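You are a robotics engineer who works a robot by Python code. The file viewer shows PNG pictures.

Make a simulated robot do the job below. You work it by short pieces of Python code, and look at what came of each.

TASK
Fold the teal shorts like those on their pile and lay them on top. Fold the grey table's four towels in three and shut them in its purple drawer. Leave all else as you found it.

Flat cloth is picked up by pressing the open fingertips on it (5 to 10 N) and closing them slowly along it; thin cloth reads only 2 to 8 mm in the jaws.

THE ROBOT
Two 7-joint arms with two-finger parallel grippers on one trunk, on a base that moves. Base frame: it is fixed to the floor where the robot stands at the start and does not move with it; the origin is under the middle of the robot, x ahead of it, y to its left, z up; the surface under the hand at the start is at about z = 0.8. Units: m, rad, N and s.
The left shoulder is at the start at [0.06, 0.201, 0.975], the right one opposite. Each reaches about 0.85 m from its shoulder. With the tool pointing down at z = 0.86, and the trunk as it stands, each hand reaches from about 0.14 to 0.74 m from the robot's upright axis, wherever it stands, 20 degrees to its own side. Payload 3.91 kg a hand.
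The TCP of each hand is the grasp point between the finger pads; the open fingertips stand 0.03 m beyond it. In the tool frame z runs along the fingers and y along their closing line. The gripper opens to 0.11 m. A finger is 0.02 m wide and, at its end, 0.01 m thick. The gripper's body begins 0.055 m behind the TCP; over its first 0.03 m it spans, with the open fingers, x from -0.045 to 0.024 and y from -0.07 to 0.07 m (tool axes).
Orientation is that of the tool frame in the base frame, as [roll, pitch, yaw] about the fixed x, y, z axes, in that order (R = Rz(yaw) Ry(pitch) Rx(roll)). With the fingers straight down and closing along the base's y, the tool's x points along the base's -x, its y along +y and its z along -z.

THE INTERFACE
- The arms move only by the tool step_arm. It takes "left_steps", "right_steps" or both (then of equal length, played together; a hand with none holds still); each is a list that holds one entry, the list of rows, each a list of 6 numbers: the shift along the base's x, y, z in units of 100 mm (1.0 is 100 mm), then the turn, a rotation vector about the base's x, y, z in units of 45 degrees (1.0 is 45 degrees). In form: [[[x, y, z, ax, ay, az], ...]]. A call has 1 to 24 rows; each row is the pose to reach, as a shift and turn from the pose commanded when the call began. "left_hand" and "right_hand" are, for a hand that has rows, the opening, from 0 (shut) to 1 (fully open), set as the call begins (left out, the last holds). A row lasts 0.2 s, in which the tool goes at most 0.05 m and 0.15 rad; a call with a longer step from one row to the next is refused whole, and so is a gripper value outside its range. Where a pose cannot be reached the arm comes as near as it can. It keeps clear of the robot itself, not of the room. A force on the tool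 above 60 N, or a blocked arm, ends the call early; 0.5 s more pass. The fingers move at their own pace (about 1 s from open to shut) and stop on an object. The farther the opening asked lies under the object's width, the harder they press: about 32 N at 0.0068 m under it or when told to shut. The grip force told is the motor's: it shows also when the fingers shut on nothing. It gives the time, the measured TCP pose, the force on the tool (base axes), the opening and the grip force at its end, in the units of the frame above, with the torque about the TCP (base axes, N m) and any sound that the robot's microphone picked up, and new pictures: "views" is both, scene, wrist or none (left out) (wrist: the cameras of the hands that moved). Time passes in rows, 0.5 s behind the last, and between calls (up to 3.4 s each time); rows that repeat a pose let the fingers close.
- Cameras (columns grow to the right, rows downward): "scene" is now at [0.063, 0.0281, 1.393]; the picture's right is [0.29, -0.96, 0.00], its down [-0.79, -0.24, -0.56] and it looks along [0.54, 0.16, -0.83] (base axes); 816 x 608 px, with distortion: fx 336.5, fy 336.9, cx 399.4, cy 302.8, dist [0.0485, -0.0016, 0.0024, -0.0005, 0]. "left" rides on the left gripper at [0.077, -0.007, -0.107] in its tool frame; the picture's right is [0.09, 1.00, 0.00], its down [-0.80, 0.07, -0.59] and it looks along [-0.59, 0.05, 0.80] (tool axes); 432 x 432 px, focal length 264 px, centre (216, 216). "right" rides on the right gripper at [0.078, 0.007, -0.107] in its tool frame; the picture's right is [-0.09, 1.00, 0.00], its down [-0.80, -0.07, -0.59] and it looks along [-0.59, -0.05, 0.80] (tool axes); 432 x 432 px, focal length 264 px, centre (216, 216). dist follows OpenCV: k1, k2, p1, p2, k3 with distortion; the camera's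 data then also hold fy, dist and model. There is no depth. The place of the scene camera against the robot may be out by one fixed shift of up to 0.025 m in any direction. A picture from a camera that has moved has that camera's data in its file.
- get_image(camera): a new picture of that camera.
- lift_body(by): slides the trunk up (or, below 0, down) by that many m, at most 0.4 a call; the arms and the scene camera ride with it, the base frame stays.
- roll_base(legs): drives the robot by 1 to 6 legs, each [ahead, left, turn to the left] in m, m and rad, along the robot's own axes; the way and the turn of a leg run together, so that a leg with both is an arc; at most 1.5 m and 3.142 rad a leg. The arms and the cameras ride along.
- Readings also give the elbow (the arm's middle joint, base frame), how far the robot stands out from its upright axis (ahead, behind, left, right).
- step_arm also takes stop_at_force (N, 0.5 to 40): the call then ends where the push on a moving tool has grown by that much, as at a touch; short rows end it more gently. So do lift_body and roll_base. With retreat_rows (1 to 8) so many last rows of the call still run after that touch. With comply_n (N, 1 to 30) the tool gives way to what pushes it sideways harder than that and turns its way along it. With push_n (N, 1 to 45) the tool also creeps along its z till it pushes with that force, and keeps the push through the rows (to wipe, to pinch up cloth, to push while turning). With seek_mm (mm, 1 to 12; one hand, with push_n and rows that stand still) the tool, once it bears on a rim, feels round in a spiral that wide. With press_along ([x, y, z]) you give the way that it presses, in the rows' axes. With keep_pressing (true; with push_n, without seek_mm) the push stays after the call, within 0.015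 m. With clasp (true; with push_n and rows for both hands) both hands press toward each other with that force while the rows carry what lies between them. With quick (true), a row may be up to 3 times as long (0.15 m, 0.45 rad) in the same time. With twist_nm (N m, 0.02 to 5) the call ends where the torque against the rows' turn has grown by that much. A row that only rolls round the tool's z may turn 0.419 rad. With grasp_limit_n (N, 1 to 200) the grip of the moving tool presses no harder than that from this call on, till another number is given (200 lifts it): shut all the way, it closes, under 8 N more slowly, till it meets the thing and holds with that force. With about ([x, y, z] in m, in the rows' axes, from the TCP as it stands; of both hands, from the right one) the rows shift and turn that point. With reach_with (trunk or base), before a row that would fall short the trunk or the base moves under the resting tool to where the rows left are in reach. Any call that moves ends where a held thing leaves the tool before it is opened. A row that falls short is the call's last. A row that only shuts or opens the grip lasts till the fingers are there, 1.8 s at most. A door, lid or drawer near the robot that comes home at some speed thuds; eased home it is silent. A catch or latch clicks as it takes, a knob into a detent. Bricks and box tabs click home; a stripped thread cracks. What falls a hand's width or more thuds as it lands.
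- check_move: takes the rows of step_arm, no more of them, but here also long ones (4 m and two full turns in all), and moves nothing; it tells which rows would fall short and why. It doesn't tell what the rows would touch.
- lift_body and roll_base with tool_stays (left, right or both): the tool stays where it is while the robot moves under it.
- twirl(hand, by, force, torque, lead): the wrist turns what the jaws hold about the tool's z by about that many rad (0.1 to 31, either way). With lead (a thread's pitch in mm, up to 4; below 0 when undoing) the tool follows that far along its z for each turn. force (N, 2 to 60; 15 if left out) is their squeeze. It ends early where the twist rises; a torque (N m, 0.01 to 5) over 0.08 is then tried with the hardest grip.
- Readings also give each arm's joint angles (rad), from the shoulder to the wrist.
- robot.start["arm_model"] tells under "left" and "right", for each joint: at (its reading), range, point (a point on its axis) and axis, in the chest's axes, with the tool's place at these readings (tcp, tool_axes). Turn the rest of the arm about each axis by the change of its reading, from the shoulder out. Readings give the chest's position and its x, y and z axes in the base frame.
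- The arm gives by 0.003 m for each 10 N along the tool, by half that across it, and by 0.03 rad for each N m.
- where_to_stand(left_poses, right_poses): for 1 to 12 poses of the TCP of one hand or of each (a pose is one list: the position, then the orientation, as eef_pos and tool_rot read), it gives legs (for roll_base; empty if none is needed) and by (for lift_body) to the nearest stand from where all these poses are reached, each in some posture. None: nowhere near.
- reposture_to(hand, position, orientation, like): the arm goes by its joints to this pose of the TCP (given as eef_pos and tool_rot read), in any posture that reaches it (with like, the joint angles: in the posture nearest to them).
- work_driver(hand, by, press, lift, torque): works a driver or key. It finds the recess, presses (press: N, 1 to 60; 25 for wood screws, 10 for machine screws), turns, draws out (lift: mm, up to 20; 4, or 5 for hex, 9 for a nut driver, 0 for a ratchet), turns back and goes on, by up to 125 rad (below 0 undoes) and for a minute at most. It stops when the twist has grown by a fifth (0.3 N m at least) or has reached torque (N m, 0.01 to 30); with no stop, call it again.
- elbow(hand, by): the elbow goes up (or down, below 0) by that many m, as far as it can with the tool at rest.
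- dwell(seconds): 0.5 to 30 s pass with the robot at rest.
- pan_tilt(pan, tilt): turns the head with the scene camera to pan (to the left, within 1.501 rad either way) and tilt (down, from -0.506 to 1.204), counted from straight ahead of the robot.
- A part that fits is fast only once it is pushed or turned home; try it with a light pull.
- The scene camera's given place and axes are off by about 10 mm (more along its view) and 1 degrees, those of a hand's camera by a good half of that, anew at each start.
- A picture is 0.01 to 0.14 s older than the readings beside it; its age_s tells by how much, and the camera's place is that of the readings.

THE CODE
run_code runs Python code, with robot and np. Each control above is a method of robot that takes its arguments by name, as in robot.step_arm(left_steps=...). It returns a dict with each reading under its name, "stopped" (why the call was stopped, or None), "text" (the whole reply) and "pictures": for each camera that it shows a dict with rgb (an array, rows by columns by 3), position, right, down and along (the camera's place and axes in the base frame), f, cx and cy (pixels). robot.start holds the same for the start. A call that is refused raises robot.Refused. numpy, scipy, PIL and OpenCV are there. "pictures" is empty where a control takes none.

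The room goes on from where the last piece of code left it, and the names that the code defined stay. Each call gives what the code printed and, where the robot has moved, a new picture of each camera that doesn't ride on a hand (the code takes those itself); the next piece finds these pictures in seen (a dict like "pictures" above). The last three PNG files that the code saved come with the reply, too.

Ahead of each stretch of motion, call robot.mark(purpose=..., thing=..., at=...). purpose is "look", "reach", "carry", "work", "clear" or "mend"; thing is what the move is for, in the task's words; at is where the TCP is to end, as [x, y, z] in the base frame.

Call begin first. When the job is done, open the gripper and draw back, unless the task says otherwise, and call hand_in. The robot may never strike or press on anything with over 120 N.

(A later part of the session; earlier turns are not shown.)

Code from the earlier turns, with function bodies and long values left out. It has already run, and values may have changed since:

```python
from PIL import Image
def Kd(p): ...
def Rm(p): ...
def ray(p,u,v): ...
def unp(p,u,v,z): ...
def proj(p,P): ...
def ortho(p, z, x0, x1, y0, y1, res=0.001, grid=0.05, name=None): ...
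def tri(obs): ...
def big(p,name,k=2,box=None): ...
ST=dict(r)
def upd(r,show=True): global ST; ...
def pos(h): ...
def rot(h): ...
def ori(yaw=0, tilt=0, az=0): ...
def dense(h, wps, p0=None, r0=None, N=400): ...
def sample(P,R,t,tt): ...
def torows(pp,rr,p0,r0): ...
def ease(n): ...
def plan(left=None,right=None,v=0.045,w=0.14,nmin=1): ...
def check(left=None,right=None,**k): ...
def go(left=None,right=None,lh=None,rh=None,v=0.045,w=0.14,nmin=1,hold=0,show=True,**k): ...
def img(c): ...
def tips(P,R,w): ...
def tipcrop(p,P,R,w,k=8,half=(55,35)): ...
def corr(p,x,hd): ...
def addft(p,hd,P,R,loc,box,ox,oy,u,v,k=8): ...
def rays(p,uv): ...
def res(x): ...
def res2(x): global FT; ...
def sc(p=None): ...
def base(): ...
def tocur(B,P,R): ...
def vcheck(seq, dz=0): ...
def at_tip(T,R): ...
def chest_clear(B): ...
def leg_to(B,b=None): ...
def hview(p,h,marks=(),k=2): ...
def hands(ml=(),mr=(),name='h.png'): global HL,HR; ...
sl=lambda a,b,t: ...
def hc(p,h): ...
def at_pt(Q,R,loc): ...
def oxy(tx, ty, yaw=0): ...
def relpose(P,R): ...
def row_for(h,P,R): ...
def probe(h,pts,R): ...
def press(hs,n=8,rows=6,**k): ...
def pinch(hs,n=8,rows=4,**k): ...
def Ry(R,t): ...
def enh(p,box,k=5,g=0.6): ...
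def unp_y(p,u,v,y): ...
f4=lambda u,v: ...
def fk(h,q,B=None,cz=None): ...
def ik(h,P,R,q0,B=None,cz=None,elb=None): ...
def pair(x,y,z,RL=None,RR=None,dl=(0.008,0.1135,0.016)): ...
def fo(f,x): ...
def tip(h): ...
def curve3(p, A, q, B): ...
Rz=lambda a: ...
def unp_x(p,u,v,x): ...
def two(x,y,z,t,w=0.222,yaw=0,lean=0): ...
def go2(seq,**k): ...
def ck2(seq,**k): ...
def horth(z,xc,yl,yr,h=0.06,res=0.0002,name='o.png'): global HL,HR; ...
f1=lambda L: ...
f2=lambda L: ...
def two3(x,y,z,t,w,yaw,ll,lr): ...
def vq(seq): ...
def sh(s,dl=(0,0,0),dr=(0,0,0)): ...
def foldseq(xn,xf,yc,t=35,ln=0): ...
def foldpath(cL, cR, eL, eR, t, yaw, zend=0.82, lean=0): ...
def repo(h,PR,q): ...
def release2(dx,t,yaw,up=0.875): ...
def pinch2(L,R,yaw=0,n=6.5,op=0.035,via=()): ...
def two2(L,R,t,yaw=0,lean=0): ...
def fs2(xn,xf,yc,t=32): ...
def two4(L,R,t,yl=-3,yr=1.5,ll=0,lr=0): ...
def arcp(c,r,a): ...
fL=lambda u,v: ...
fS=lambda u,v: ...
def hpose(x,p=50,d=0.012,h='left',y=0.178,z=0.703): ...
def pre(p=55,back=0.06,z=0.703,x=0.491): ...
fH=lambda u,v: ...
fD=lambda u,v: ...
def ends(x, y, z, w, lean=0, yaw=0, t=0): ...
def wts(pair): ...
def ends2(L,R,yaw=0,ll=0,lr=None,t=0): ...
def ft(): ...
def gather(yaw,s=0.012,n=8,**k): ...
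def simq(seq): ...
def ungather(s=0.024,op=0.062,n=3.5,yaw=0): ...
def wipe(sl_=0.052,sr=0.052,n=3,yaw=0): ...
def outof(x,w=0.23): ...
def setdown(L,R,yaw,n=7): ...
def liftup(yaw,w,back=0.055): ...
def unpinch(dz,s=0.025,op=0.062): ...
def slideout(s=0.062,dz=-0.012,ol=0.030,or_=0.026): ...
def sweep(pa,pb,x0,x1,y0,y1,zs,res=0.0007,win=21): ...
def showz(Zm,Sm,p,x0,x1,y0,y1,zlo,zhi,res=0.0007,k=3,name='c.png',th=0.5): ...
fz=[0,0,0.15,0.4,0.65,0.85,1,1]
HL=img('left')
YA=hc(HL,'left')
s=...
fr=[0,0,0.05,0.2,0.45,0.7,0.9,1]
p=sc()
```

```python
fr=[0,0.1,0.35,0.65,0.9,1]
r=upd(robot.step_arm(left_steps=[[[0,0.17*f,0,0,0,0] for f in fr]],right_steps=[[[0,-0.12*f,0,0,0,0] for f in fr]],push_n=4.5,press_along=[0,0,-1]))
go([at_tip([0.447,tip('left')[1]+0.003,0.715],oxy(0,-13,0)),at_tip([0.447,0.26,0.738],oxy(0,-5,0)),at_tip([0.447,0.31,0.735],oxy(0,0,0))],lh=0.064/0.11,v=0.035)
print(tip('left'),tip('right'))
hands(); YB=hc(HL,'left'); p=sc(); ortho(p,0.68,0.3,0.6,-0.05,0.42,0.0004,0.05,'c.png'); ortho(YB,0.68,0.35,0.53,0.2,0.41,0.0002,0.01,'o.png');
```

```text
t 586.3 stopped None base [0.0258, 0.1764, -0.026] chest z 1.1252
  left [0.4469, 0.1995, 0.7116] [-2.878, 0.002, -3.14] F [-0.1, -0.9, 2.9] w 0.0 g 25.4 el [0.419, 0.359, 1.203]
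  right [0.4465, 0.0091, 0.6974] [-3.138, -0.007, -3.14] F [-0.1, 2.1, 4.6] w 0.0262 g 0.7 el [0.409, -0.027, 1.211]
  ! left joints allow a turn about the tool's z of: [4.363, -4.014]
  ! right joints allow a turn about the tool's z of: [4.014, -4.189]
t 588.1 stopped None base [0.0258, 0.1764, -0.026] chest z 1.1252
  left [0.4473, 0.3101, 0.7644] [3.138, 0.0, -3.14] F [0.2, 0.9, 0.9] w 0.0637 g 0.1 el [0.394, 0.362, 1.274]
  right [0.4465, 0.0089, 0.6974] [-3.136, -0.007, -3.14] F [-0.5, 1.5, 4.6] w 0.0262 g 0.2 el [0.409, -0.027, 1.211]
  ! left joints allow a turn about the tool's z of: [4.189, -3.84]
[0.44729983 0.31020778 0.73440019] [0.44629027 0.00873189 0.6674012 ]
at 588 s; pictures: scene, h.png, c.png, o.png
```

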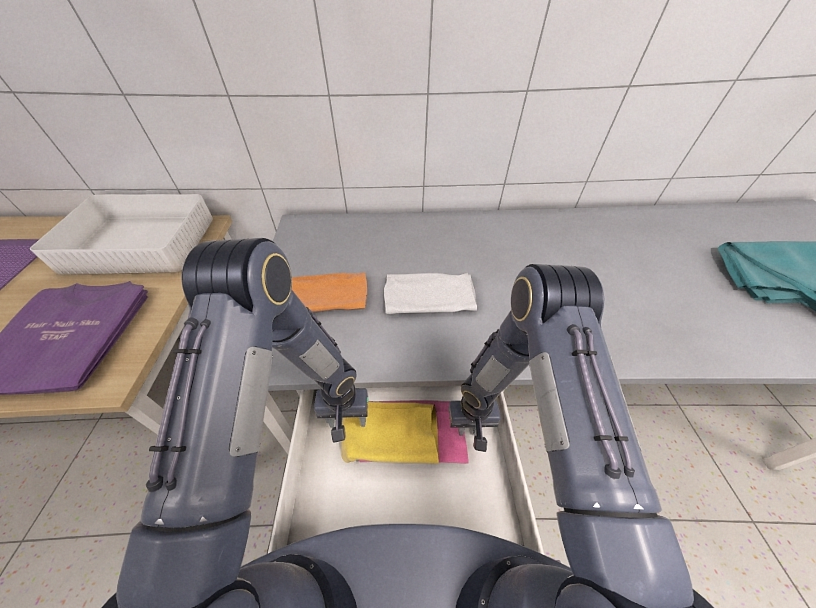

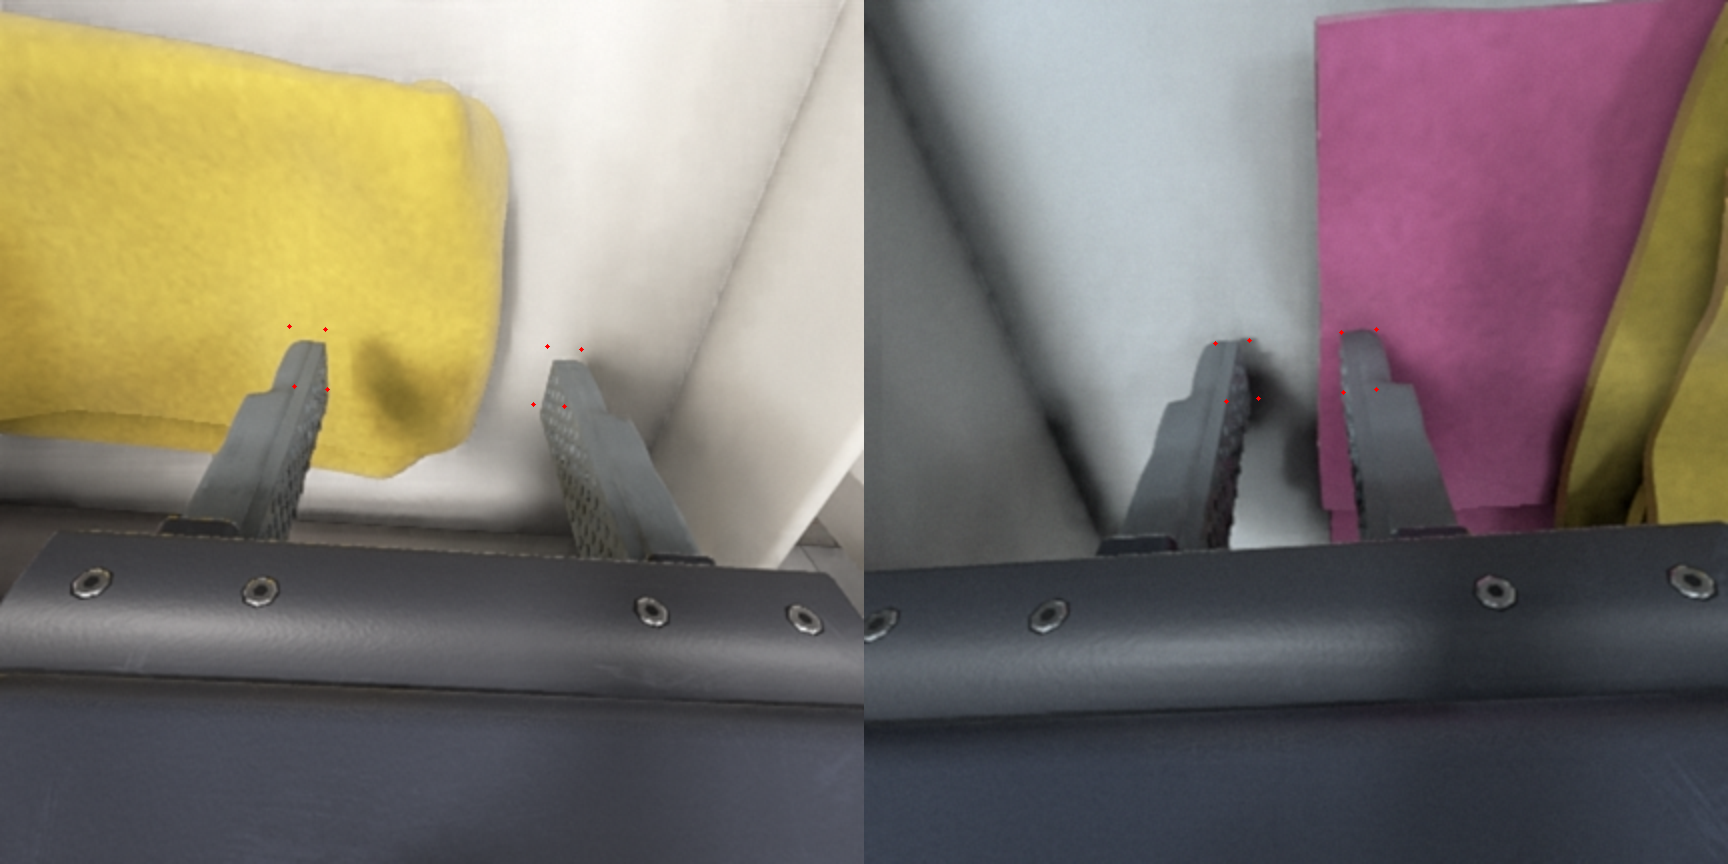

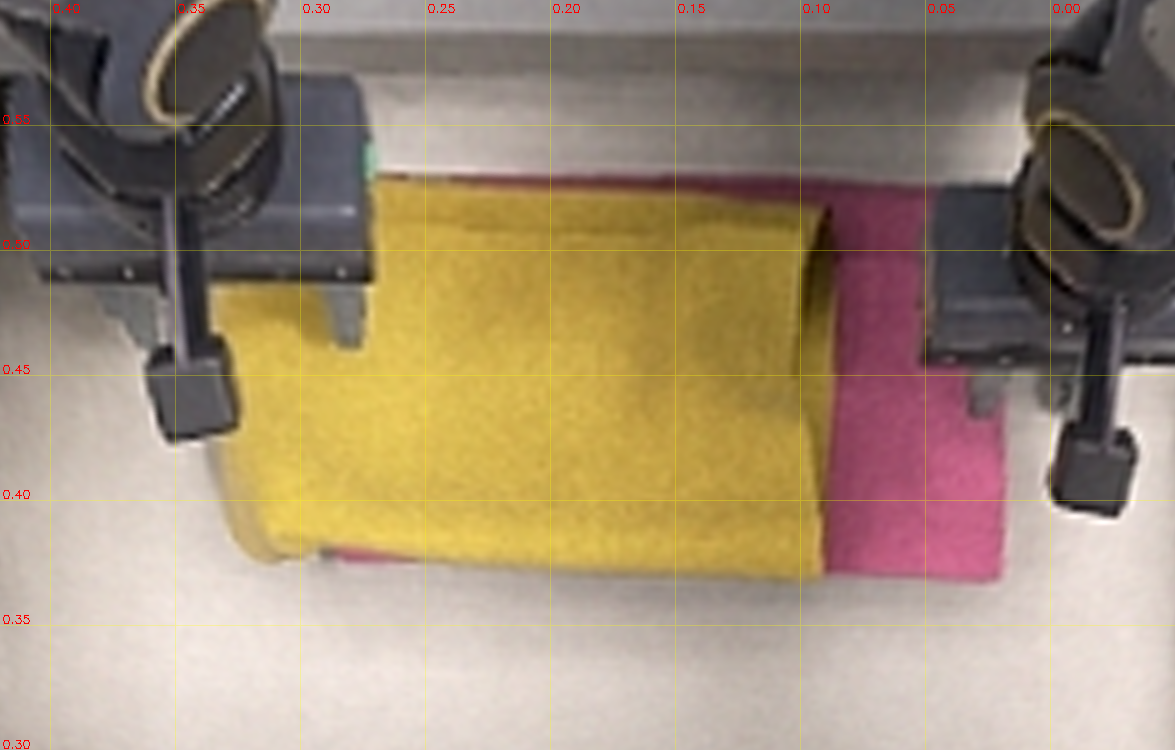

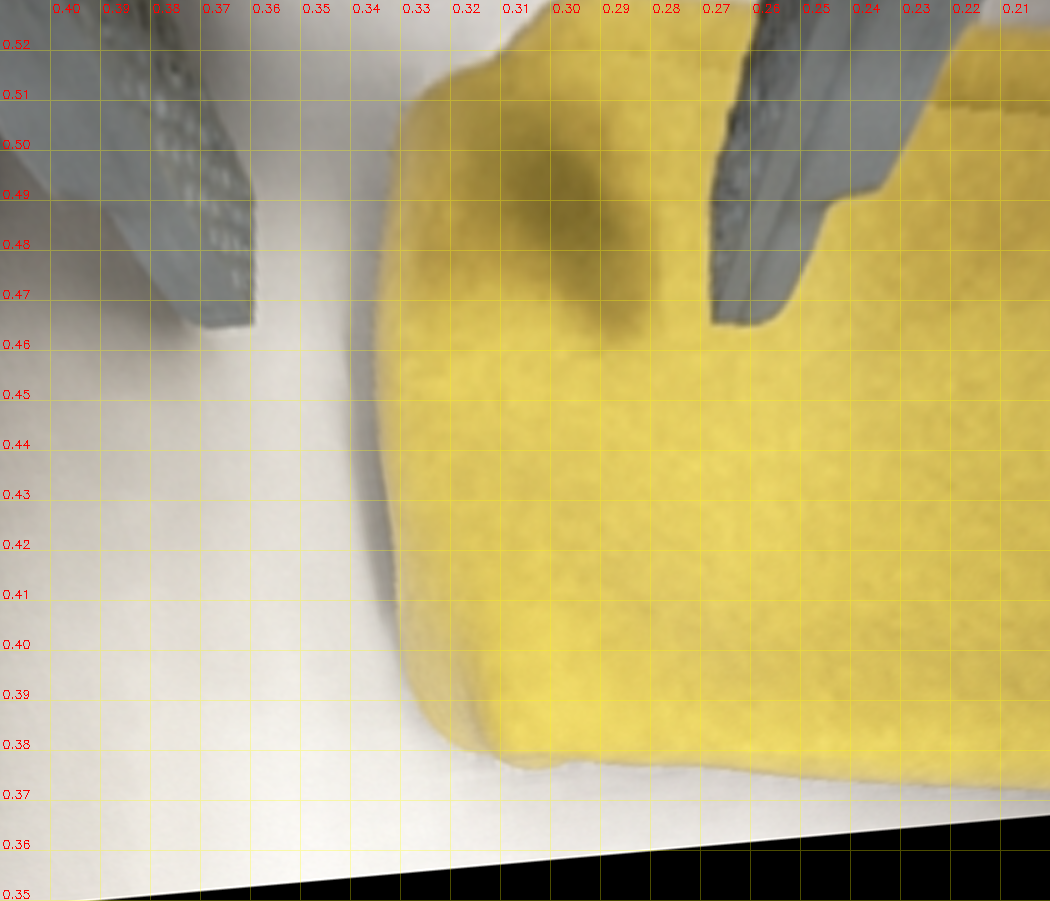

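```python
robot.mark(purpose='mend',thing='yellow towel',at=[0.447,0.28,0.71])
go([at_tip([0.447,0.311,0.688],oxy(0,0,0))],v=0.025,show=False)
upd(robot.step_arm(left_steps=[[[0,-0.2*f,0,0,0,0] for f in(0.25,0.55,0.85,1)]],left_hand=0))
HL=img('left'); a=hview(HL,'left'); L=tip('left')
s=[at_tip([0.447,L[1]-0.002,0.706],oxy(0,5,0)),at_tip([0.447,L[1]-0.004,0.708],oxy(0,24,0))]
check(s,v=0.02); go(s,v=0.02)
print(tip('left'),ST['left_joint angles'])
HL=img('left'); Image.fromarray(np.hstack([a,hview(HL,'left')])).save('h.png')
p=sc(); big(p,'s.png',5,(260,350,560,530))
```

```text
t 590.5 stopped None base [0.0258, 0.1764, -0.026] chest z 1.1252
  left [0.4471, 0.2902, 0.7187] [3.14, -0.005, 3.14] F [0.7, 1.0, 3.5] w 0.0093 g 32.1 el [0.408, 0.333, 1.231]
  right [0.4465, 0.0089, 0.6974] [-3.136, -0.007, -3.14] F [-0.4, 1.3, 4.5] w 0.0262 g 0.7 el [0.409, -0.027, 1.211]
  ! left joints allow a turn about the tool's z of: [4.363, -3.84]
n 3 every row is in reach
t 591.7 stopped None base [0.0258, 0.1765, -0.026] chest z 1.1252
  left [0.4467, 0.2742, 0.7351] [2.728, 0.0, -3.14] F [-0.2, 0.5, 1.2] w 0.009 g 31.1 el [0.369, 0.217, 1.226]
  right [0.4465, 0.0088, 0.6974] [-3.136, -0.007, -3.14] F [-0.6, 1.3, 4.4] w 0.0262 g 0.3 el [0.409, -0.027, 1.211]
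  ! left joints allow a turn about the tool's z of: [4.363, -3.142]
[0.4466808  0.28625703 0.70762951] [-0.574, 1.452, -0.36, 1.62, -0.621, 0.548, 1.093]
at 592 s; pictures: scene, h.png, s.png
```

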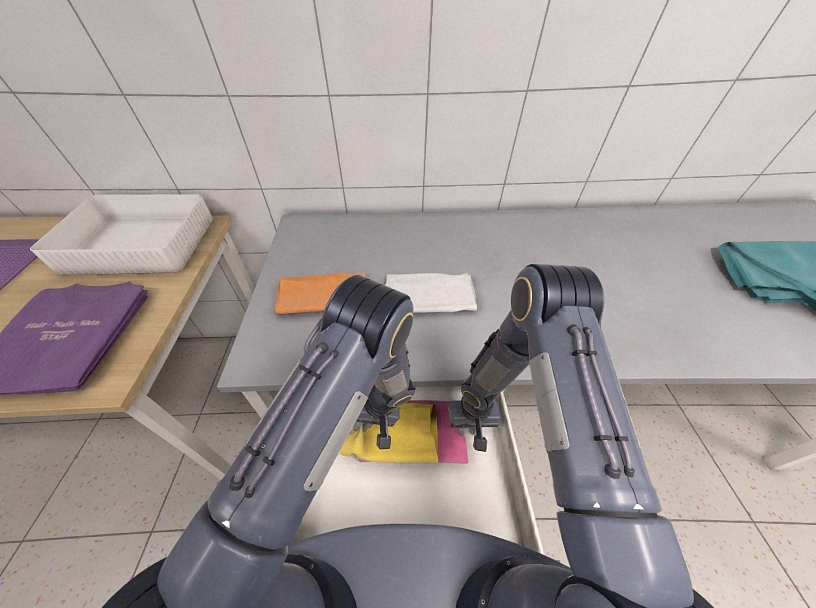

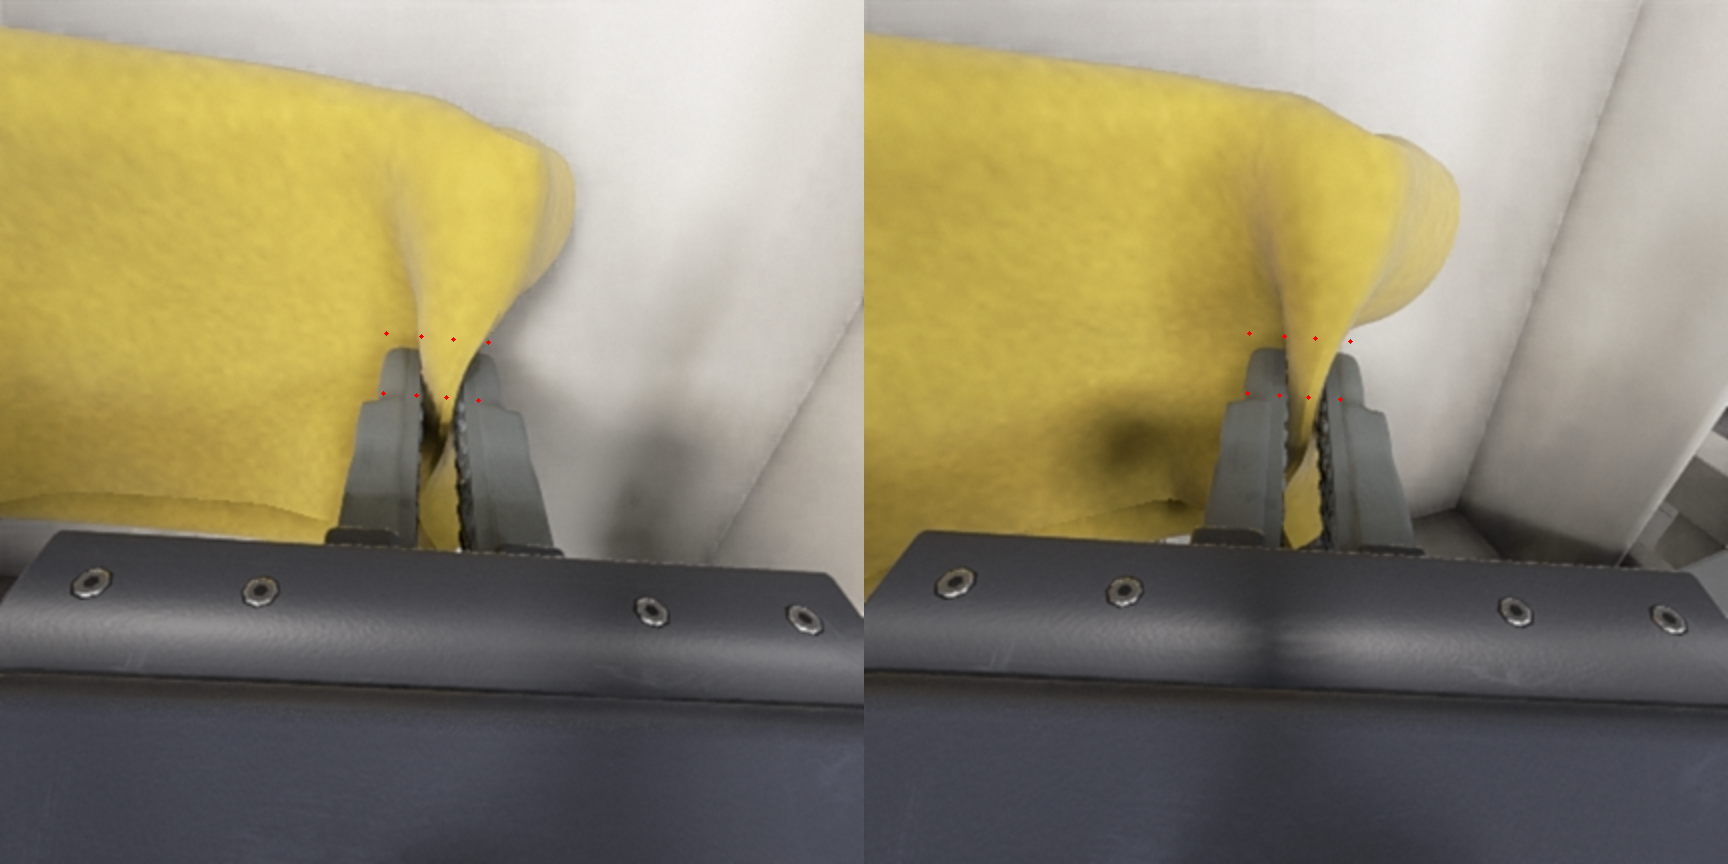

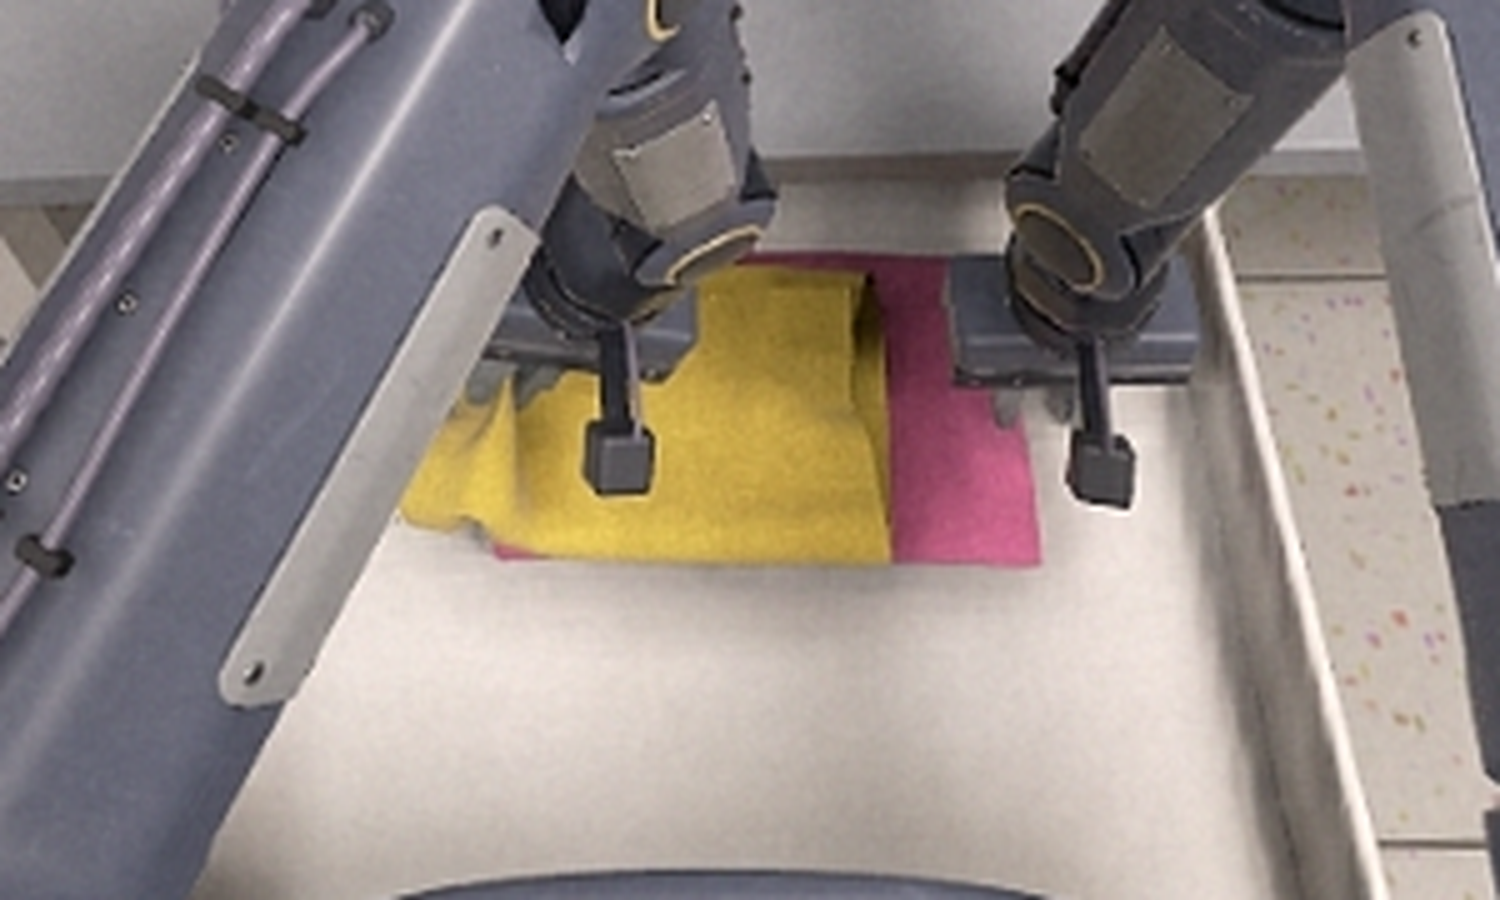

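```python
s=[at_tip([0.447,0.277,0.738],oxy(0,20,0))]
go(s,v=0.02)
print(tip('left'))
hands()
p=sc(); big(p,'s.png',8,(310,380,480,480))
```

```text
t 592.5 stopped None base [0.0258, 0.1764, -0.026] chest z 1.1252
  left [0.4471, 0.2668, 0.7657] [2.787, 0.0, -3.14] F [-0.1, 0.3, 0.6] w 0.009 g 30.2 el [0.365, 0.235, 1.258]
  right [0.4465, 0.0087, 0.6974] [-3.136, -0.007, -3.14] F [-0.6, 1.5, 4.5] w 0.0262 g 0.6 el [0.409, -0.027, 1.211]
  ! left joints allow a turn about the tool's z of: [4.363, -2.967]
[0.44708341 0.27721624 0.73756636]
at 593 s; pictures: scene, h.png, s.png
```

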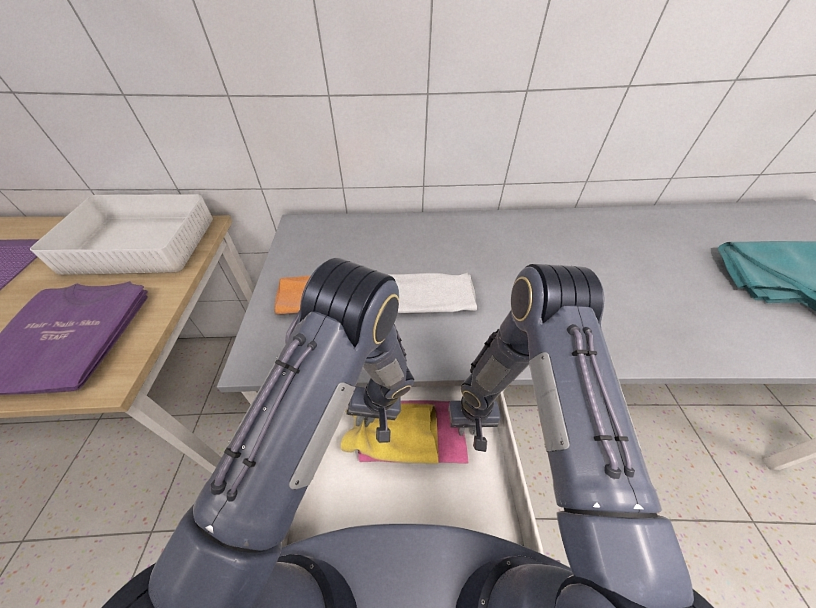

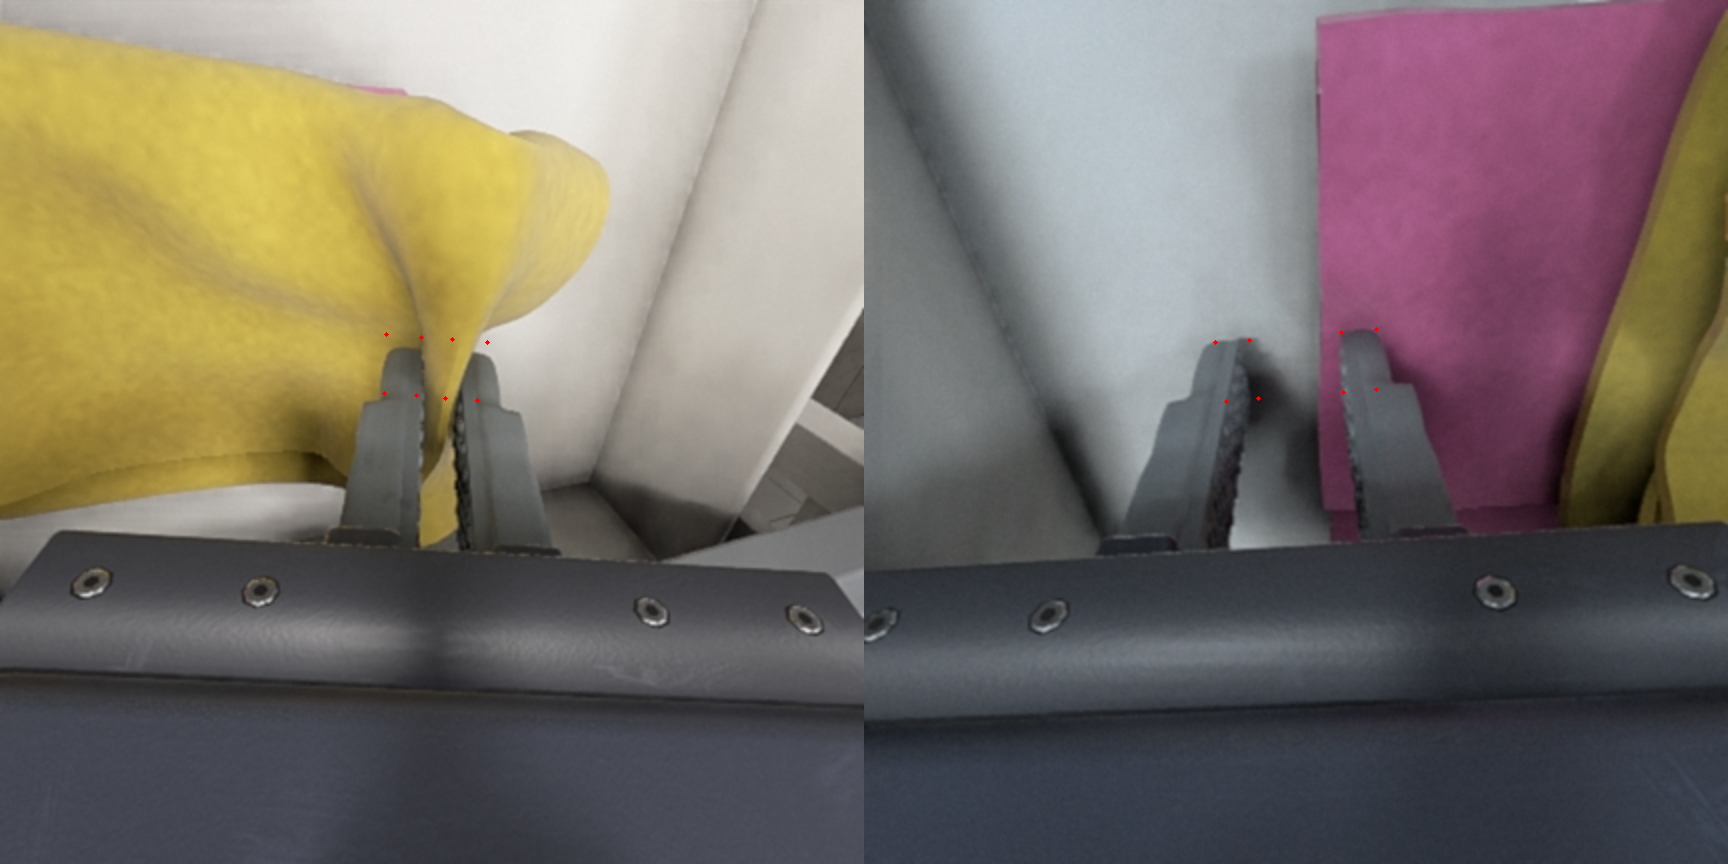

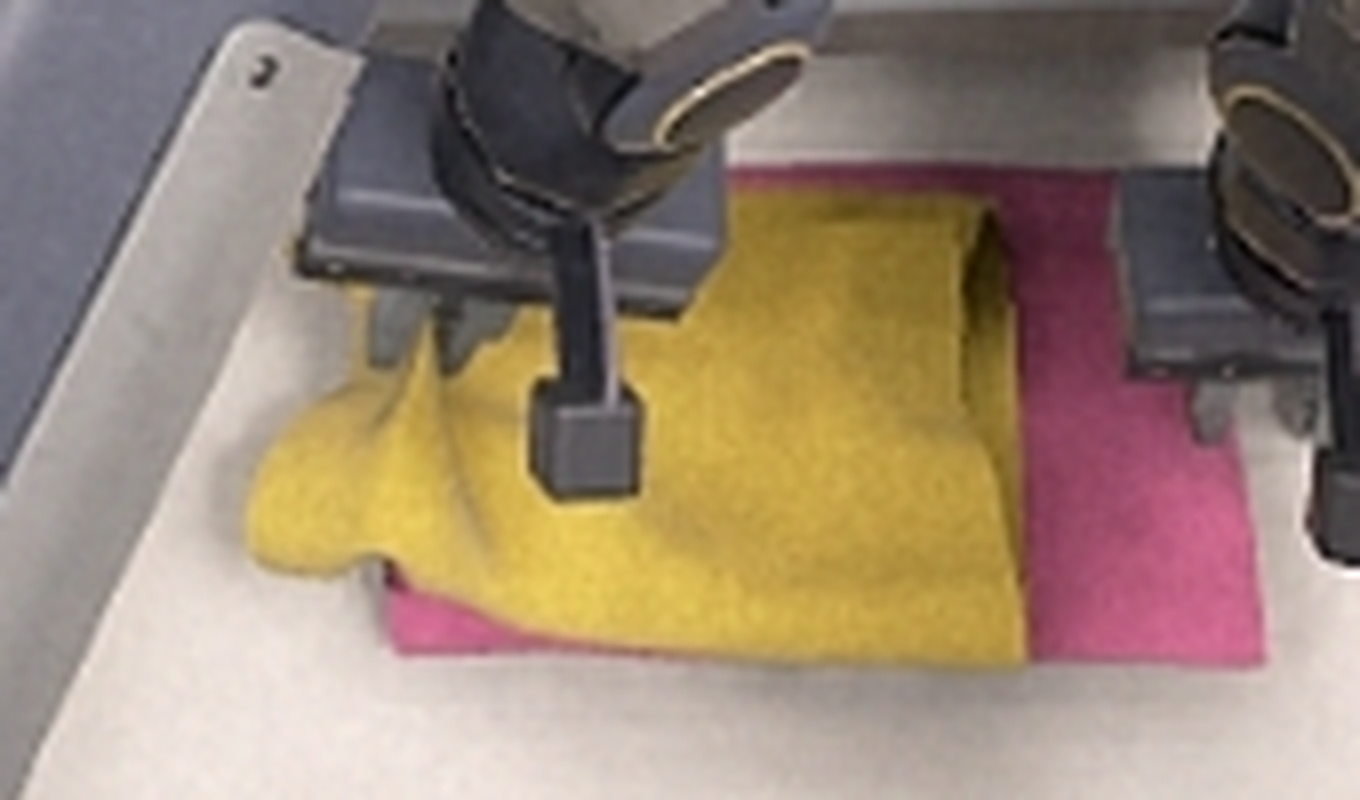

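```python
s=[at_tip([0.447,0.289,0.722],oxy(0,26,0)),at_tip([0.447,0.286,0.703],oxy(0,28,0)),at_tip([0.447,0.280,0.692],oxy(0,28,0))]
check(s,v=0.012); go(s,v=0.012)
print(tip('left'))
hands()
p=sc(); big(p,'s.png',8,(310,380,480,480))
```

```text
n 7 every row is in reach
t 594.7 stopped None base [0.0258, 0.1765, -0.026] chest z 1.1253
  left [0.4468, 0.2656, 0.7189] [2.653, 0.005, 3.136] F [-0.3, 1.1, 2.0] w 0.009 g 31.0 el [0.363, 0.195, 1.201]
  right [0.4465, 0.0087, 0.6974] [-3.136, -0.007, -3.14] F [-0.6, 1.1, 4.5] w 0.0262 g 0.1 el [0.409, -0.027, 1.211]
  ! left joints allow a turn about the tool's z of: [4.363, -2.967]
[0.4470112  0.27968055 0.6924105 ]
at 595 s; pictures: scene, h.png, s.png
```

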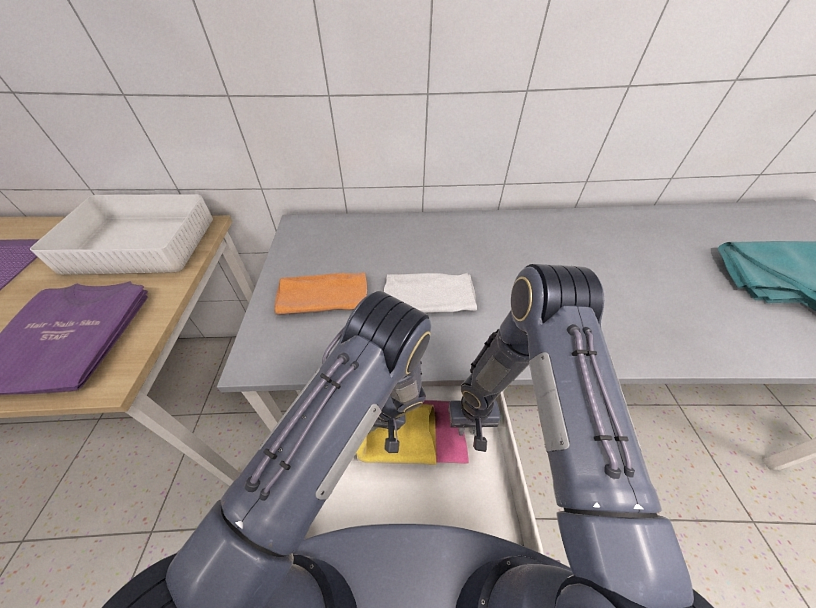

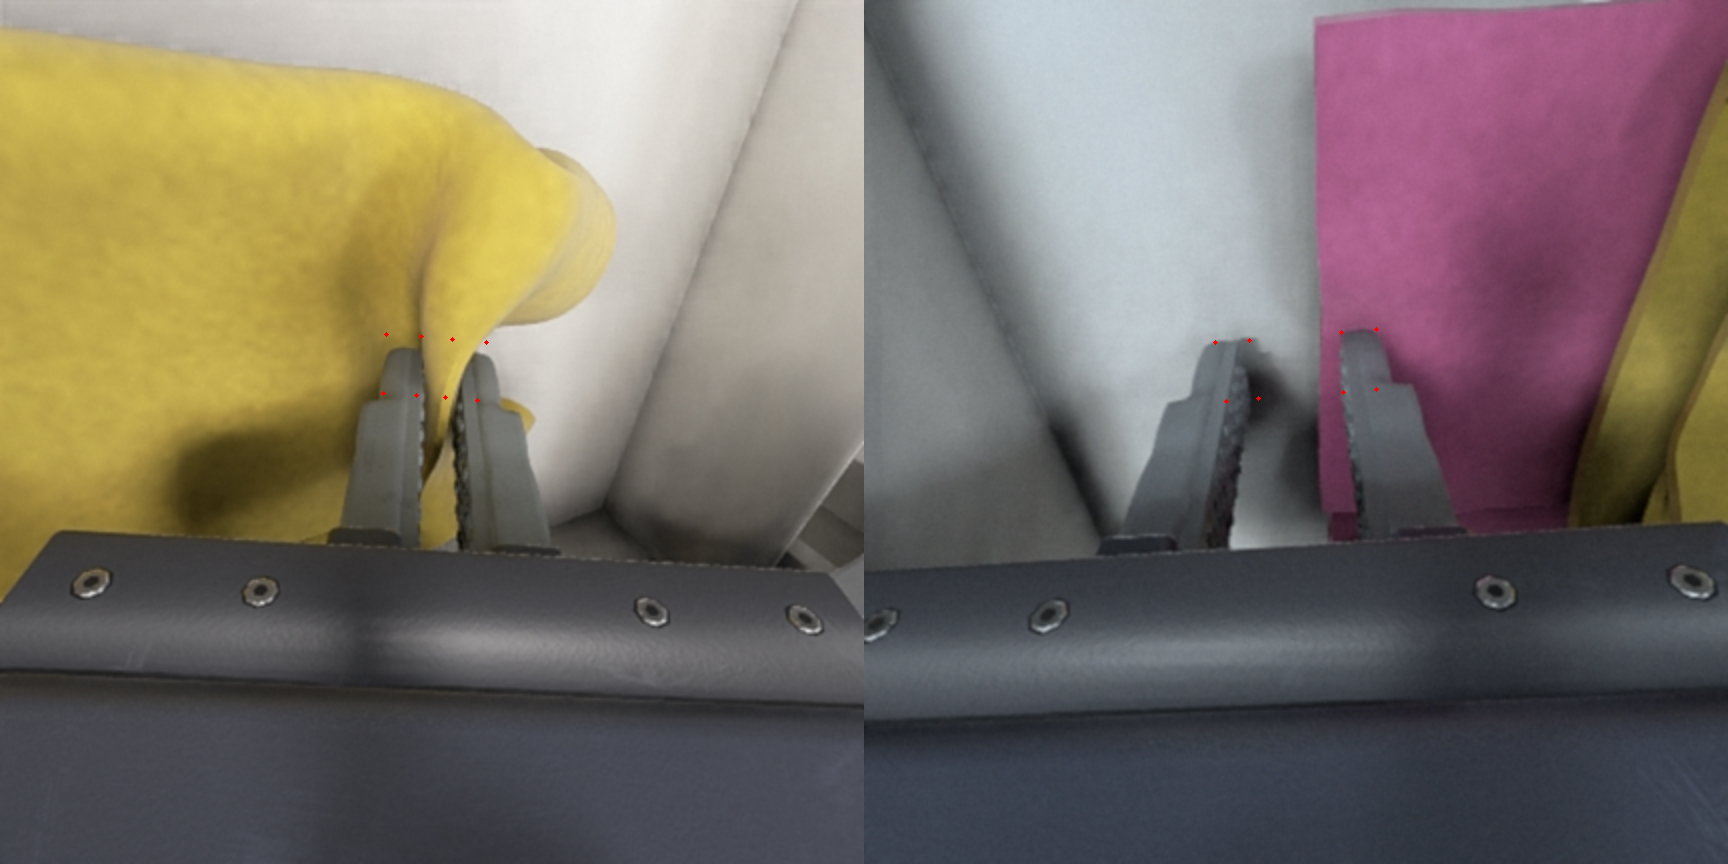

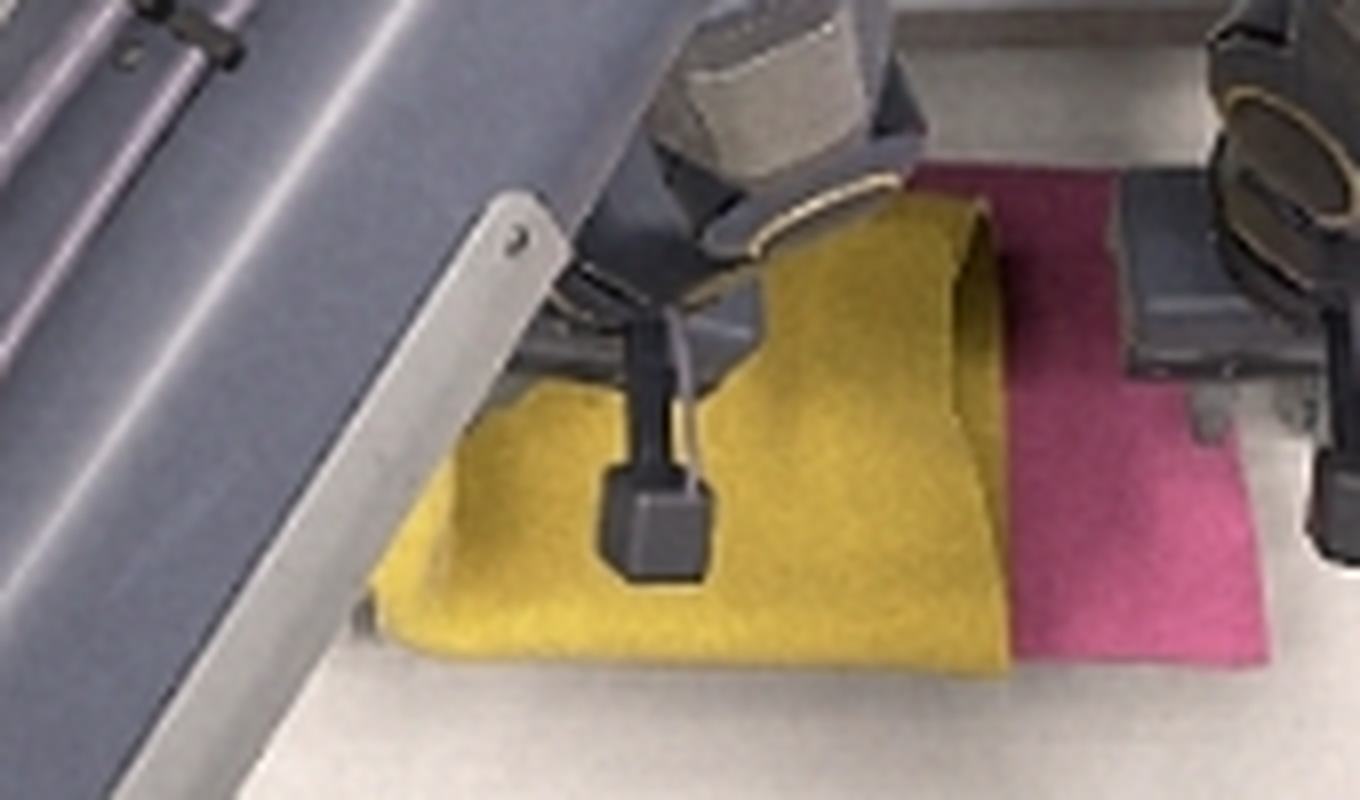

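```python
upd(robot.step_arm(left_steps=[[[0,0.19*f,0.11*f,0,0,0] for f in(0.1,0.5,0.9,1)]],left_hand=0.052/0.11),False)
HL=img('left'); a=hview(HL,'left')
# come upright about the inner fingertip
T=tip('left')-rot('left').apply([0,0.026,0])*np.sign(rot('left').apply([0,1,0])[1]); print(T)
s=[at_tip(T+oxy(0,t,0).apply([0,0.026,0])+[0,0,0.002],oxy(0,t,0)) for t in(14,0)]
go(s,v=0.02); print(tip('left'))
HL=img('left'); Image.fromarray(np.hstack([a,hview(HL,'left')])).save('h.png')
p=sc(); big(p,'s.png',8,(310,380,480,480))
```

```text
[0.44726571 0.27600711 0.69153317]
t 597.6 stopped None base [0.0258, 0.1764, -0.026] chest z 1.1252
  left [0.4474, 0.3018, 0.723] [-3.142, -0.003, 3.14] F [-0.1, 0.6, 1.3] w 0.0518 g 0.0 el [0.408, 0.344, 1.236]
  right [0.4465, 0.0086, 0.6975] [-3.136, -0.007, -3.14] F [-0.3, 1.0, 4.4] w 0.0259 g 0.0 el [0.409, -0.027, 1.211]
  ! left joints allow a turn about the tool's z of: [4.363, -3.84]
[0.44731002 0.30181236 0.69300014]
at 598 s; pictures: scene, h.png, s.png
```

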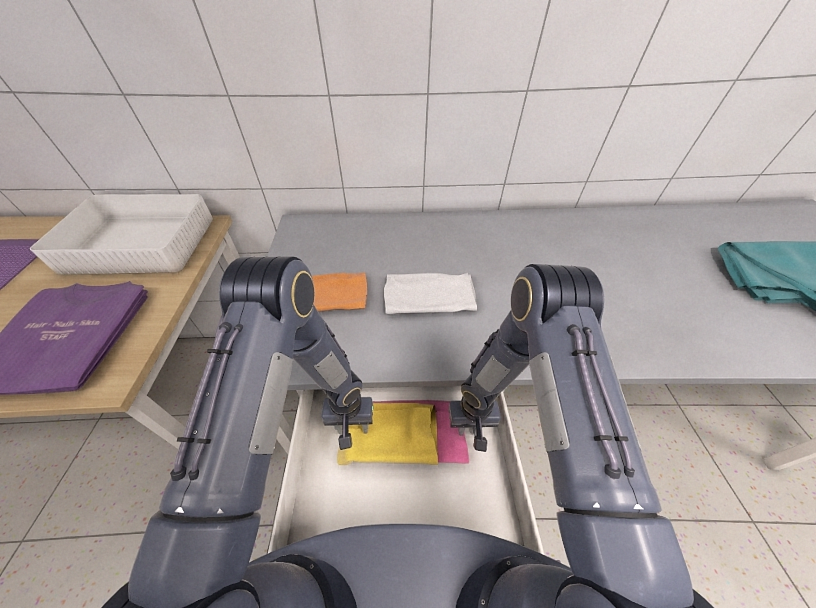

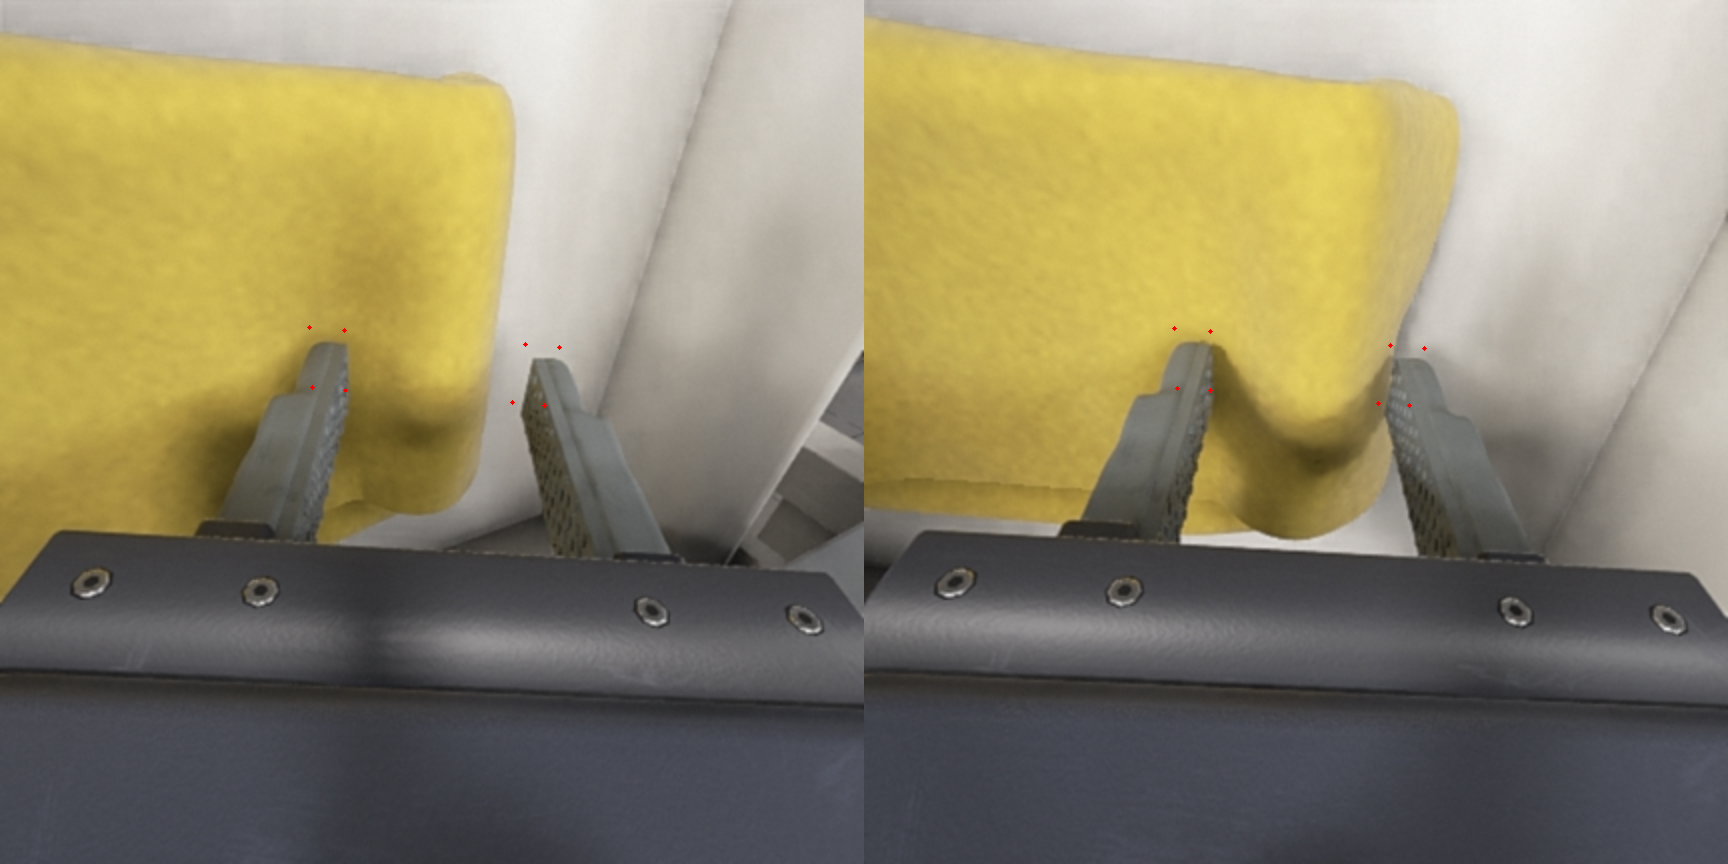

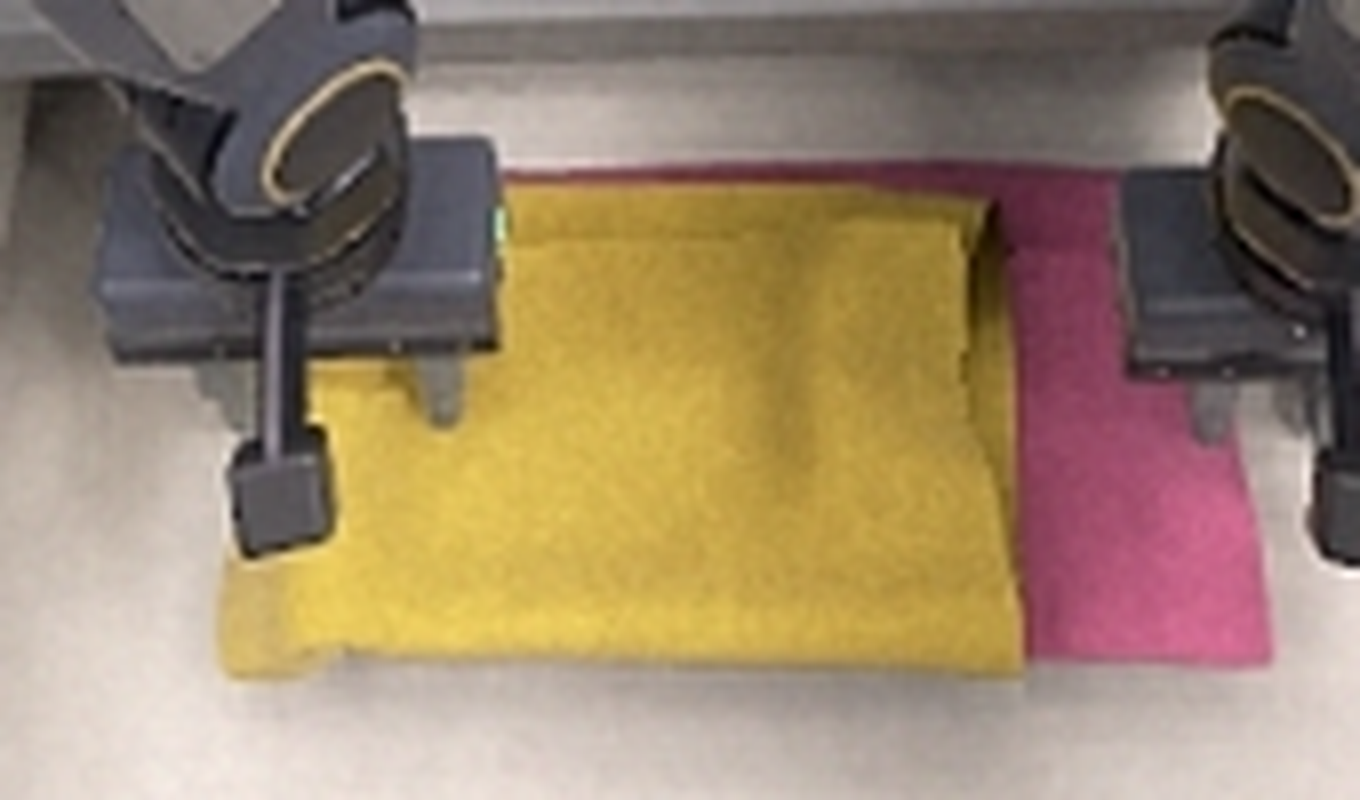

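```python
robot.mark(purpose='look',thing='yellow towel',at=[0.44,0.40,0.79])
s=[at_tip([0.447,0.305,0.73],oxy(0,-3,0)),at_tip([0.445,0.345,0.765],oxy(0,-22,0)),at_tip([0.44,0.385,0.768],oxy(0,-40,0))]
c=check(s,v=0.035)
if 'every row' in c['text']: go(s,v=0.035,lh=0.09/0.11)
print(ST['left_joint angles'])
HL=img('left'); YC=hc(HL,'left'); Image.fromarray(hview(HL,'left',[],3)).save('h.png')
```

```text
n 7 every row is in reach
t 599.4 stopped None base [0.0259, 0.1761, -0.026] chest z 1.1238
  left [0.4413, 0.3972, 0.7951] [-2.422, 0.005, -3.142] F [3.7, -14.1, 8.4] w 0.0874 g 0.1 el [0.252, 0.676, 1.154]
  right [0.4463, 0.0082, 0.6974] [-3.136, -0.007, 3.142] F [0.1, 1.2, 4.3] w 0.0262 g 0.1 el [0.408, -0.028, 1.211]
  ! left joints allow a turn about the tool's z of: [3.316, -4.363]
[1.054, 1.173, 0.691, 1.749, -0.565, 0.646, -0.145]
at 599 s; pictures: scene, h.png
```

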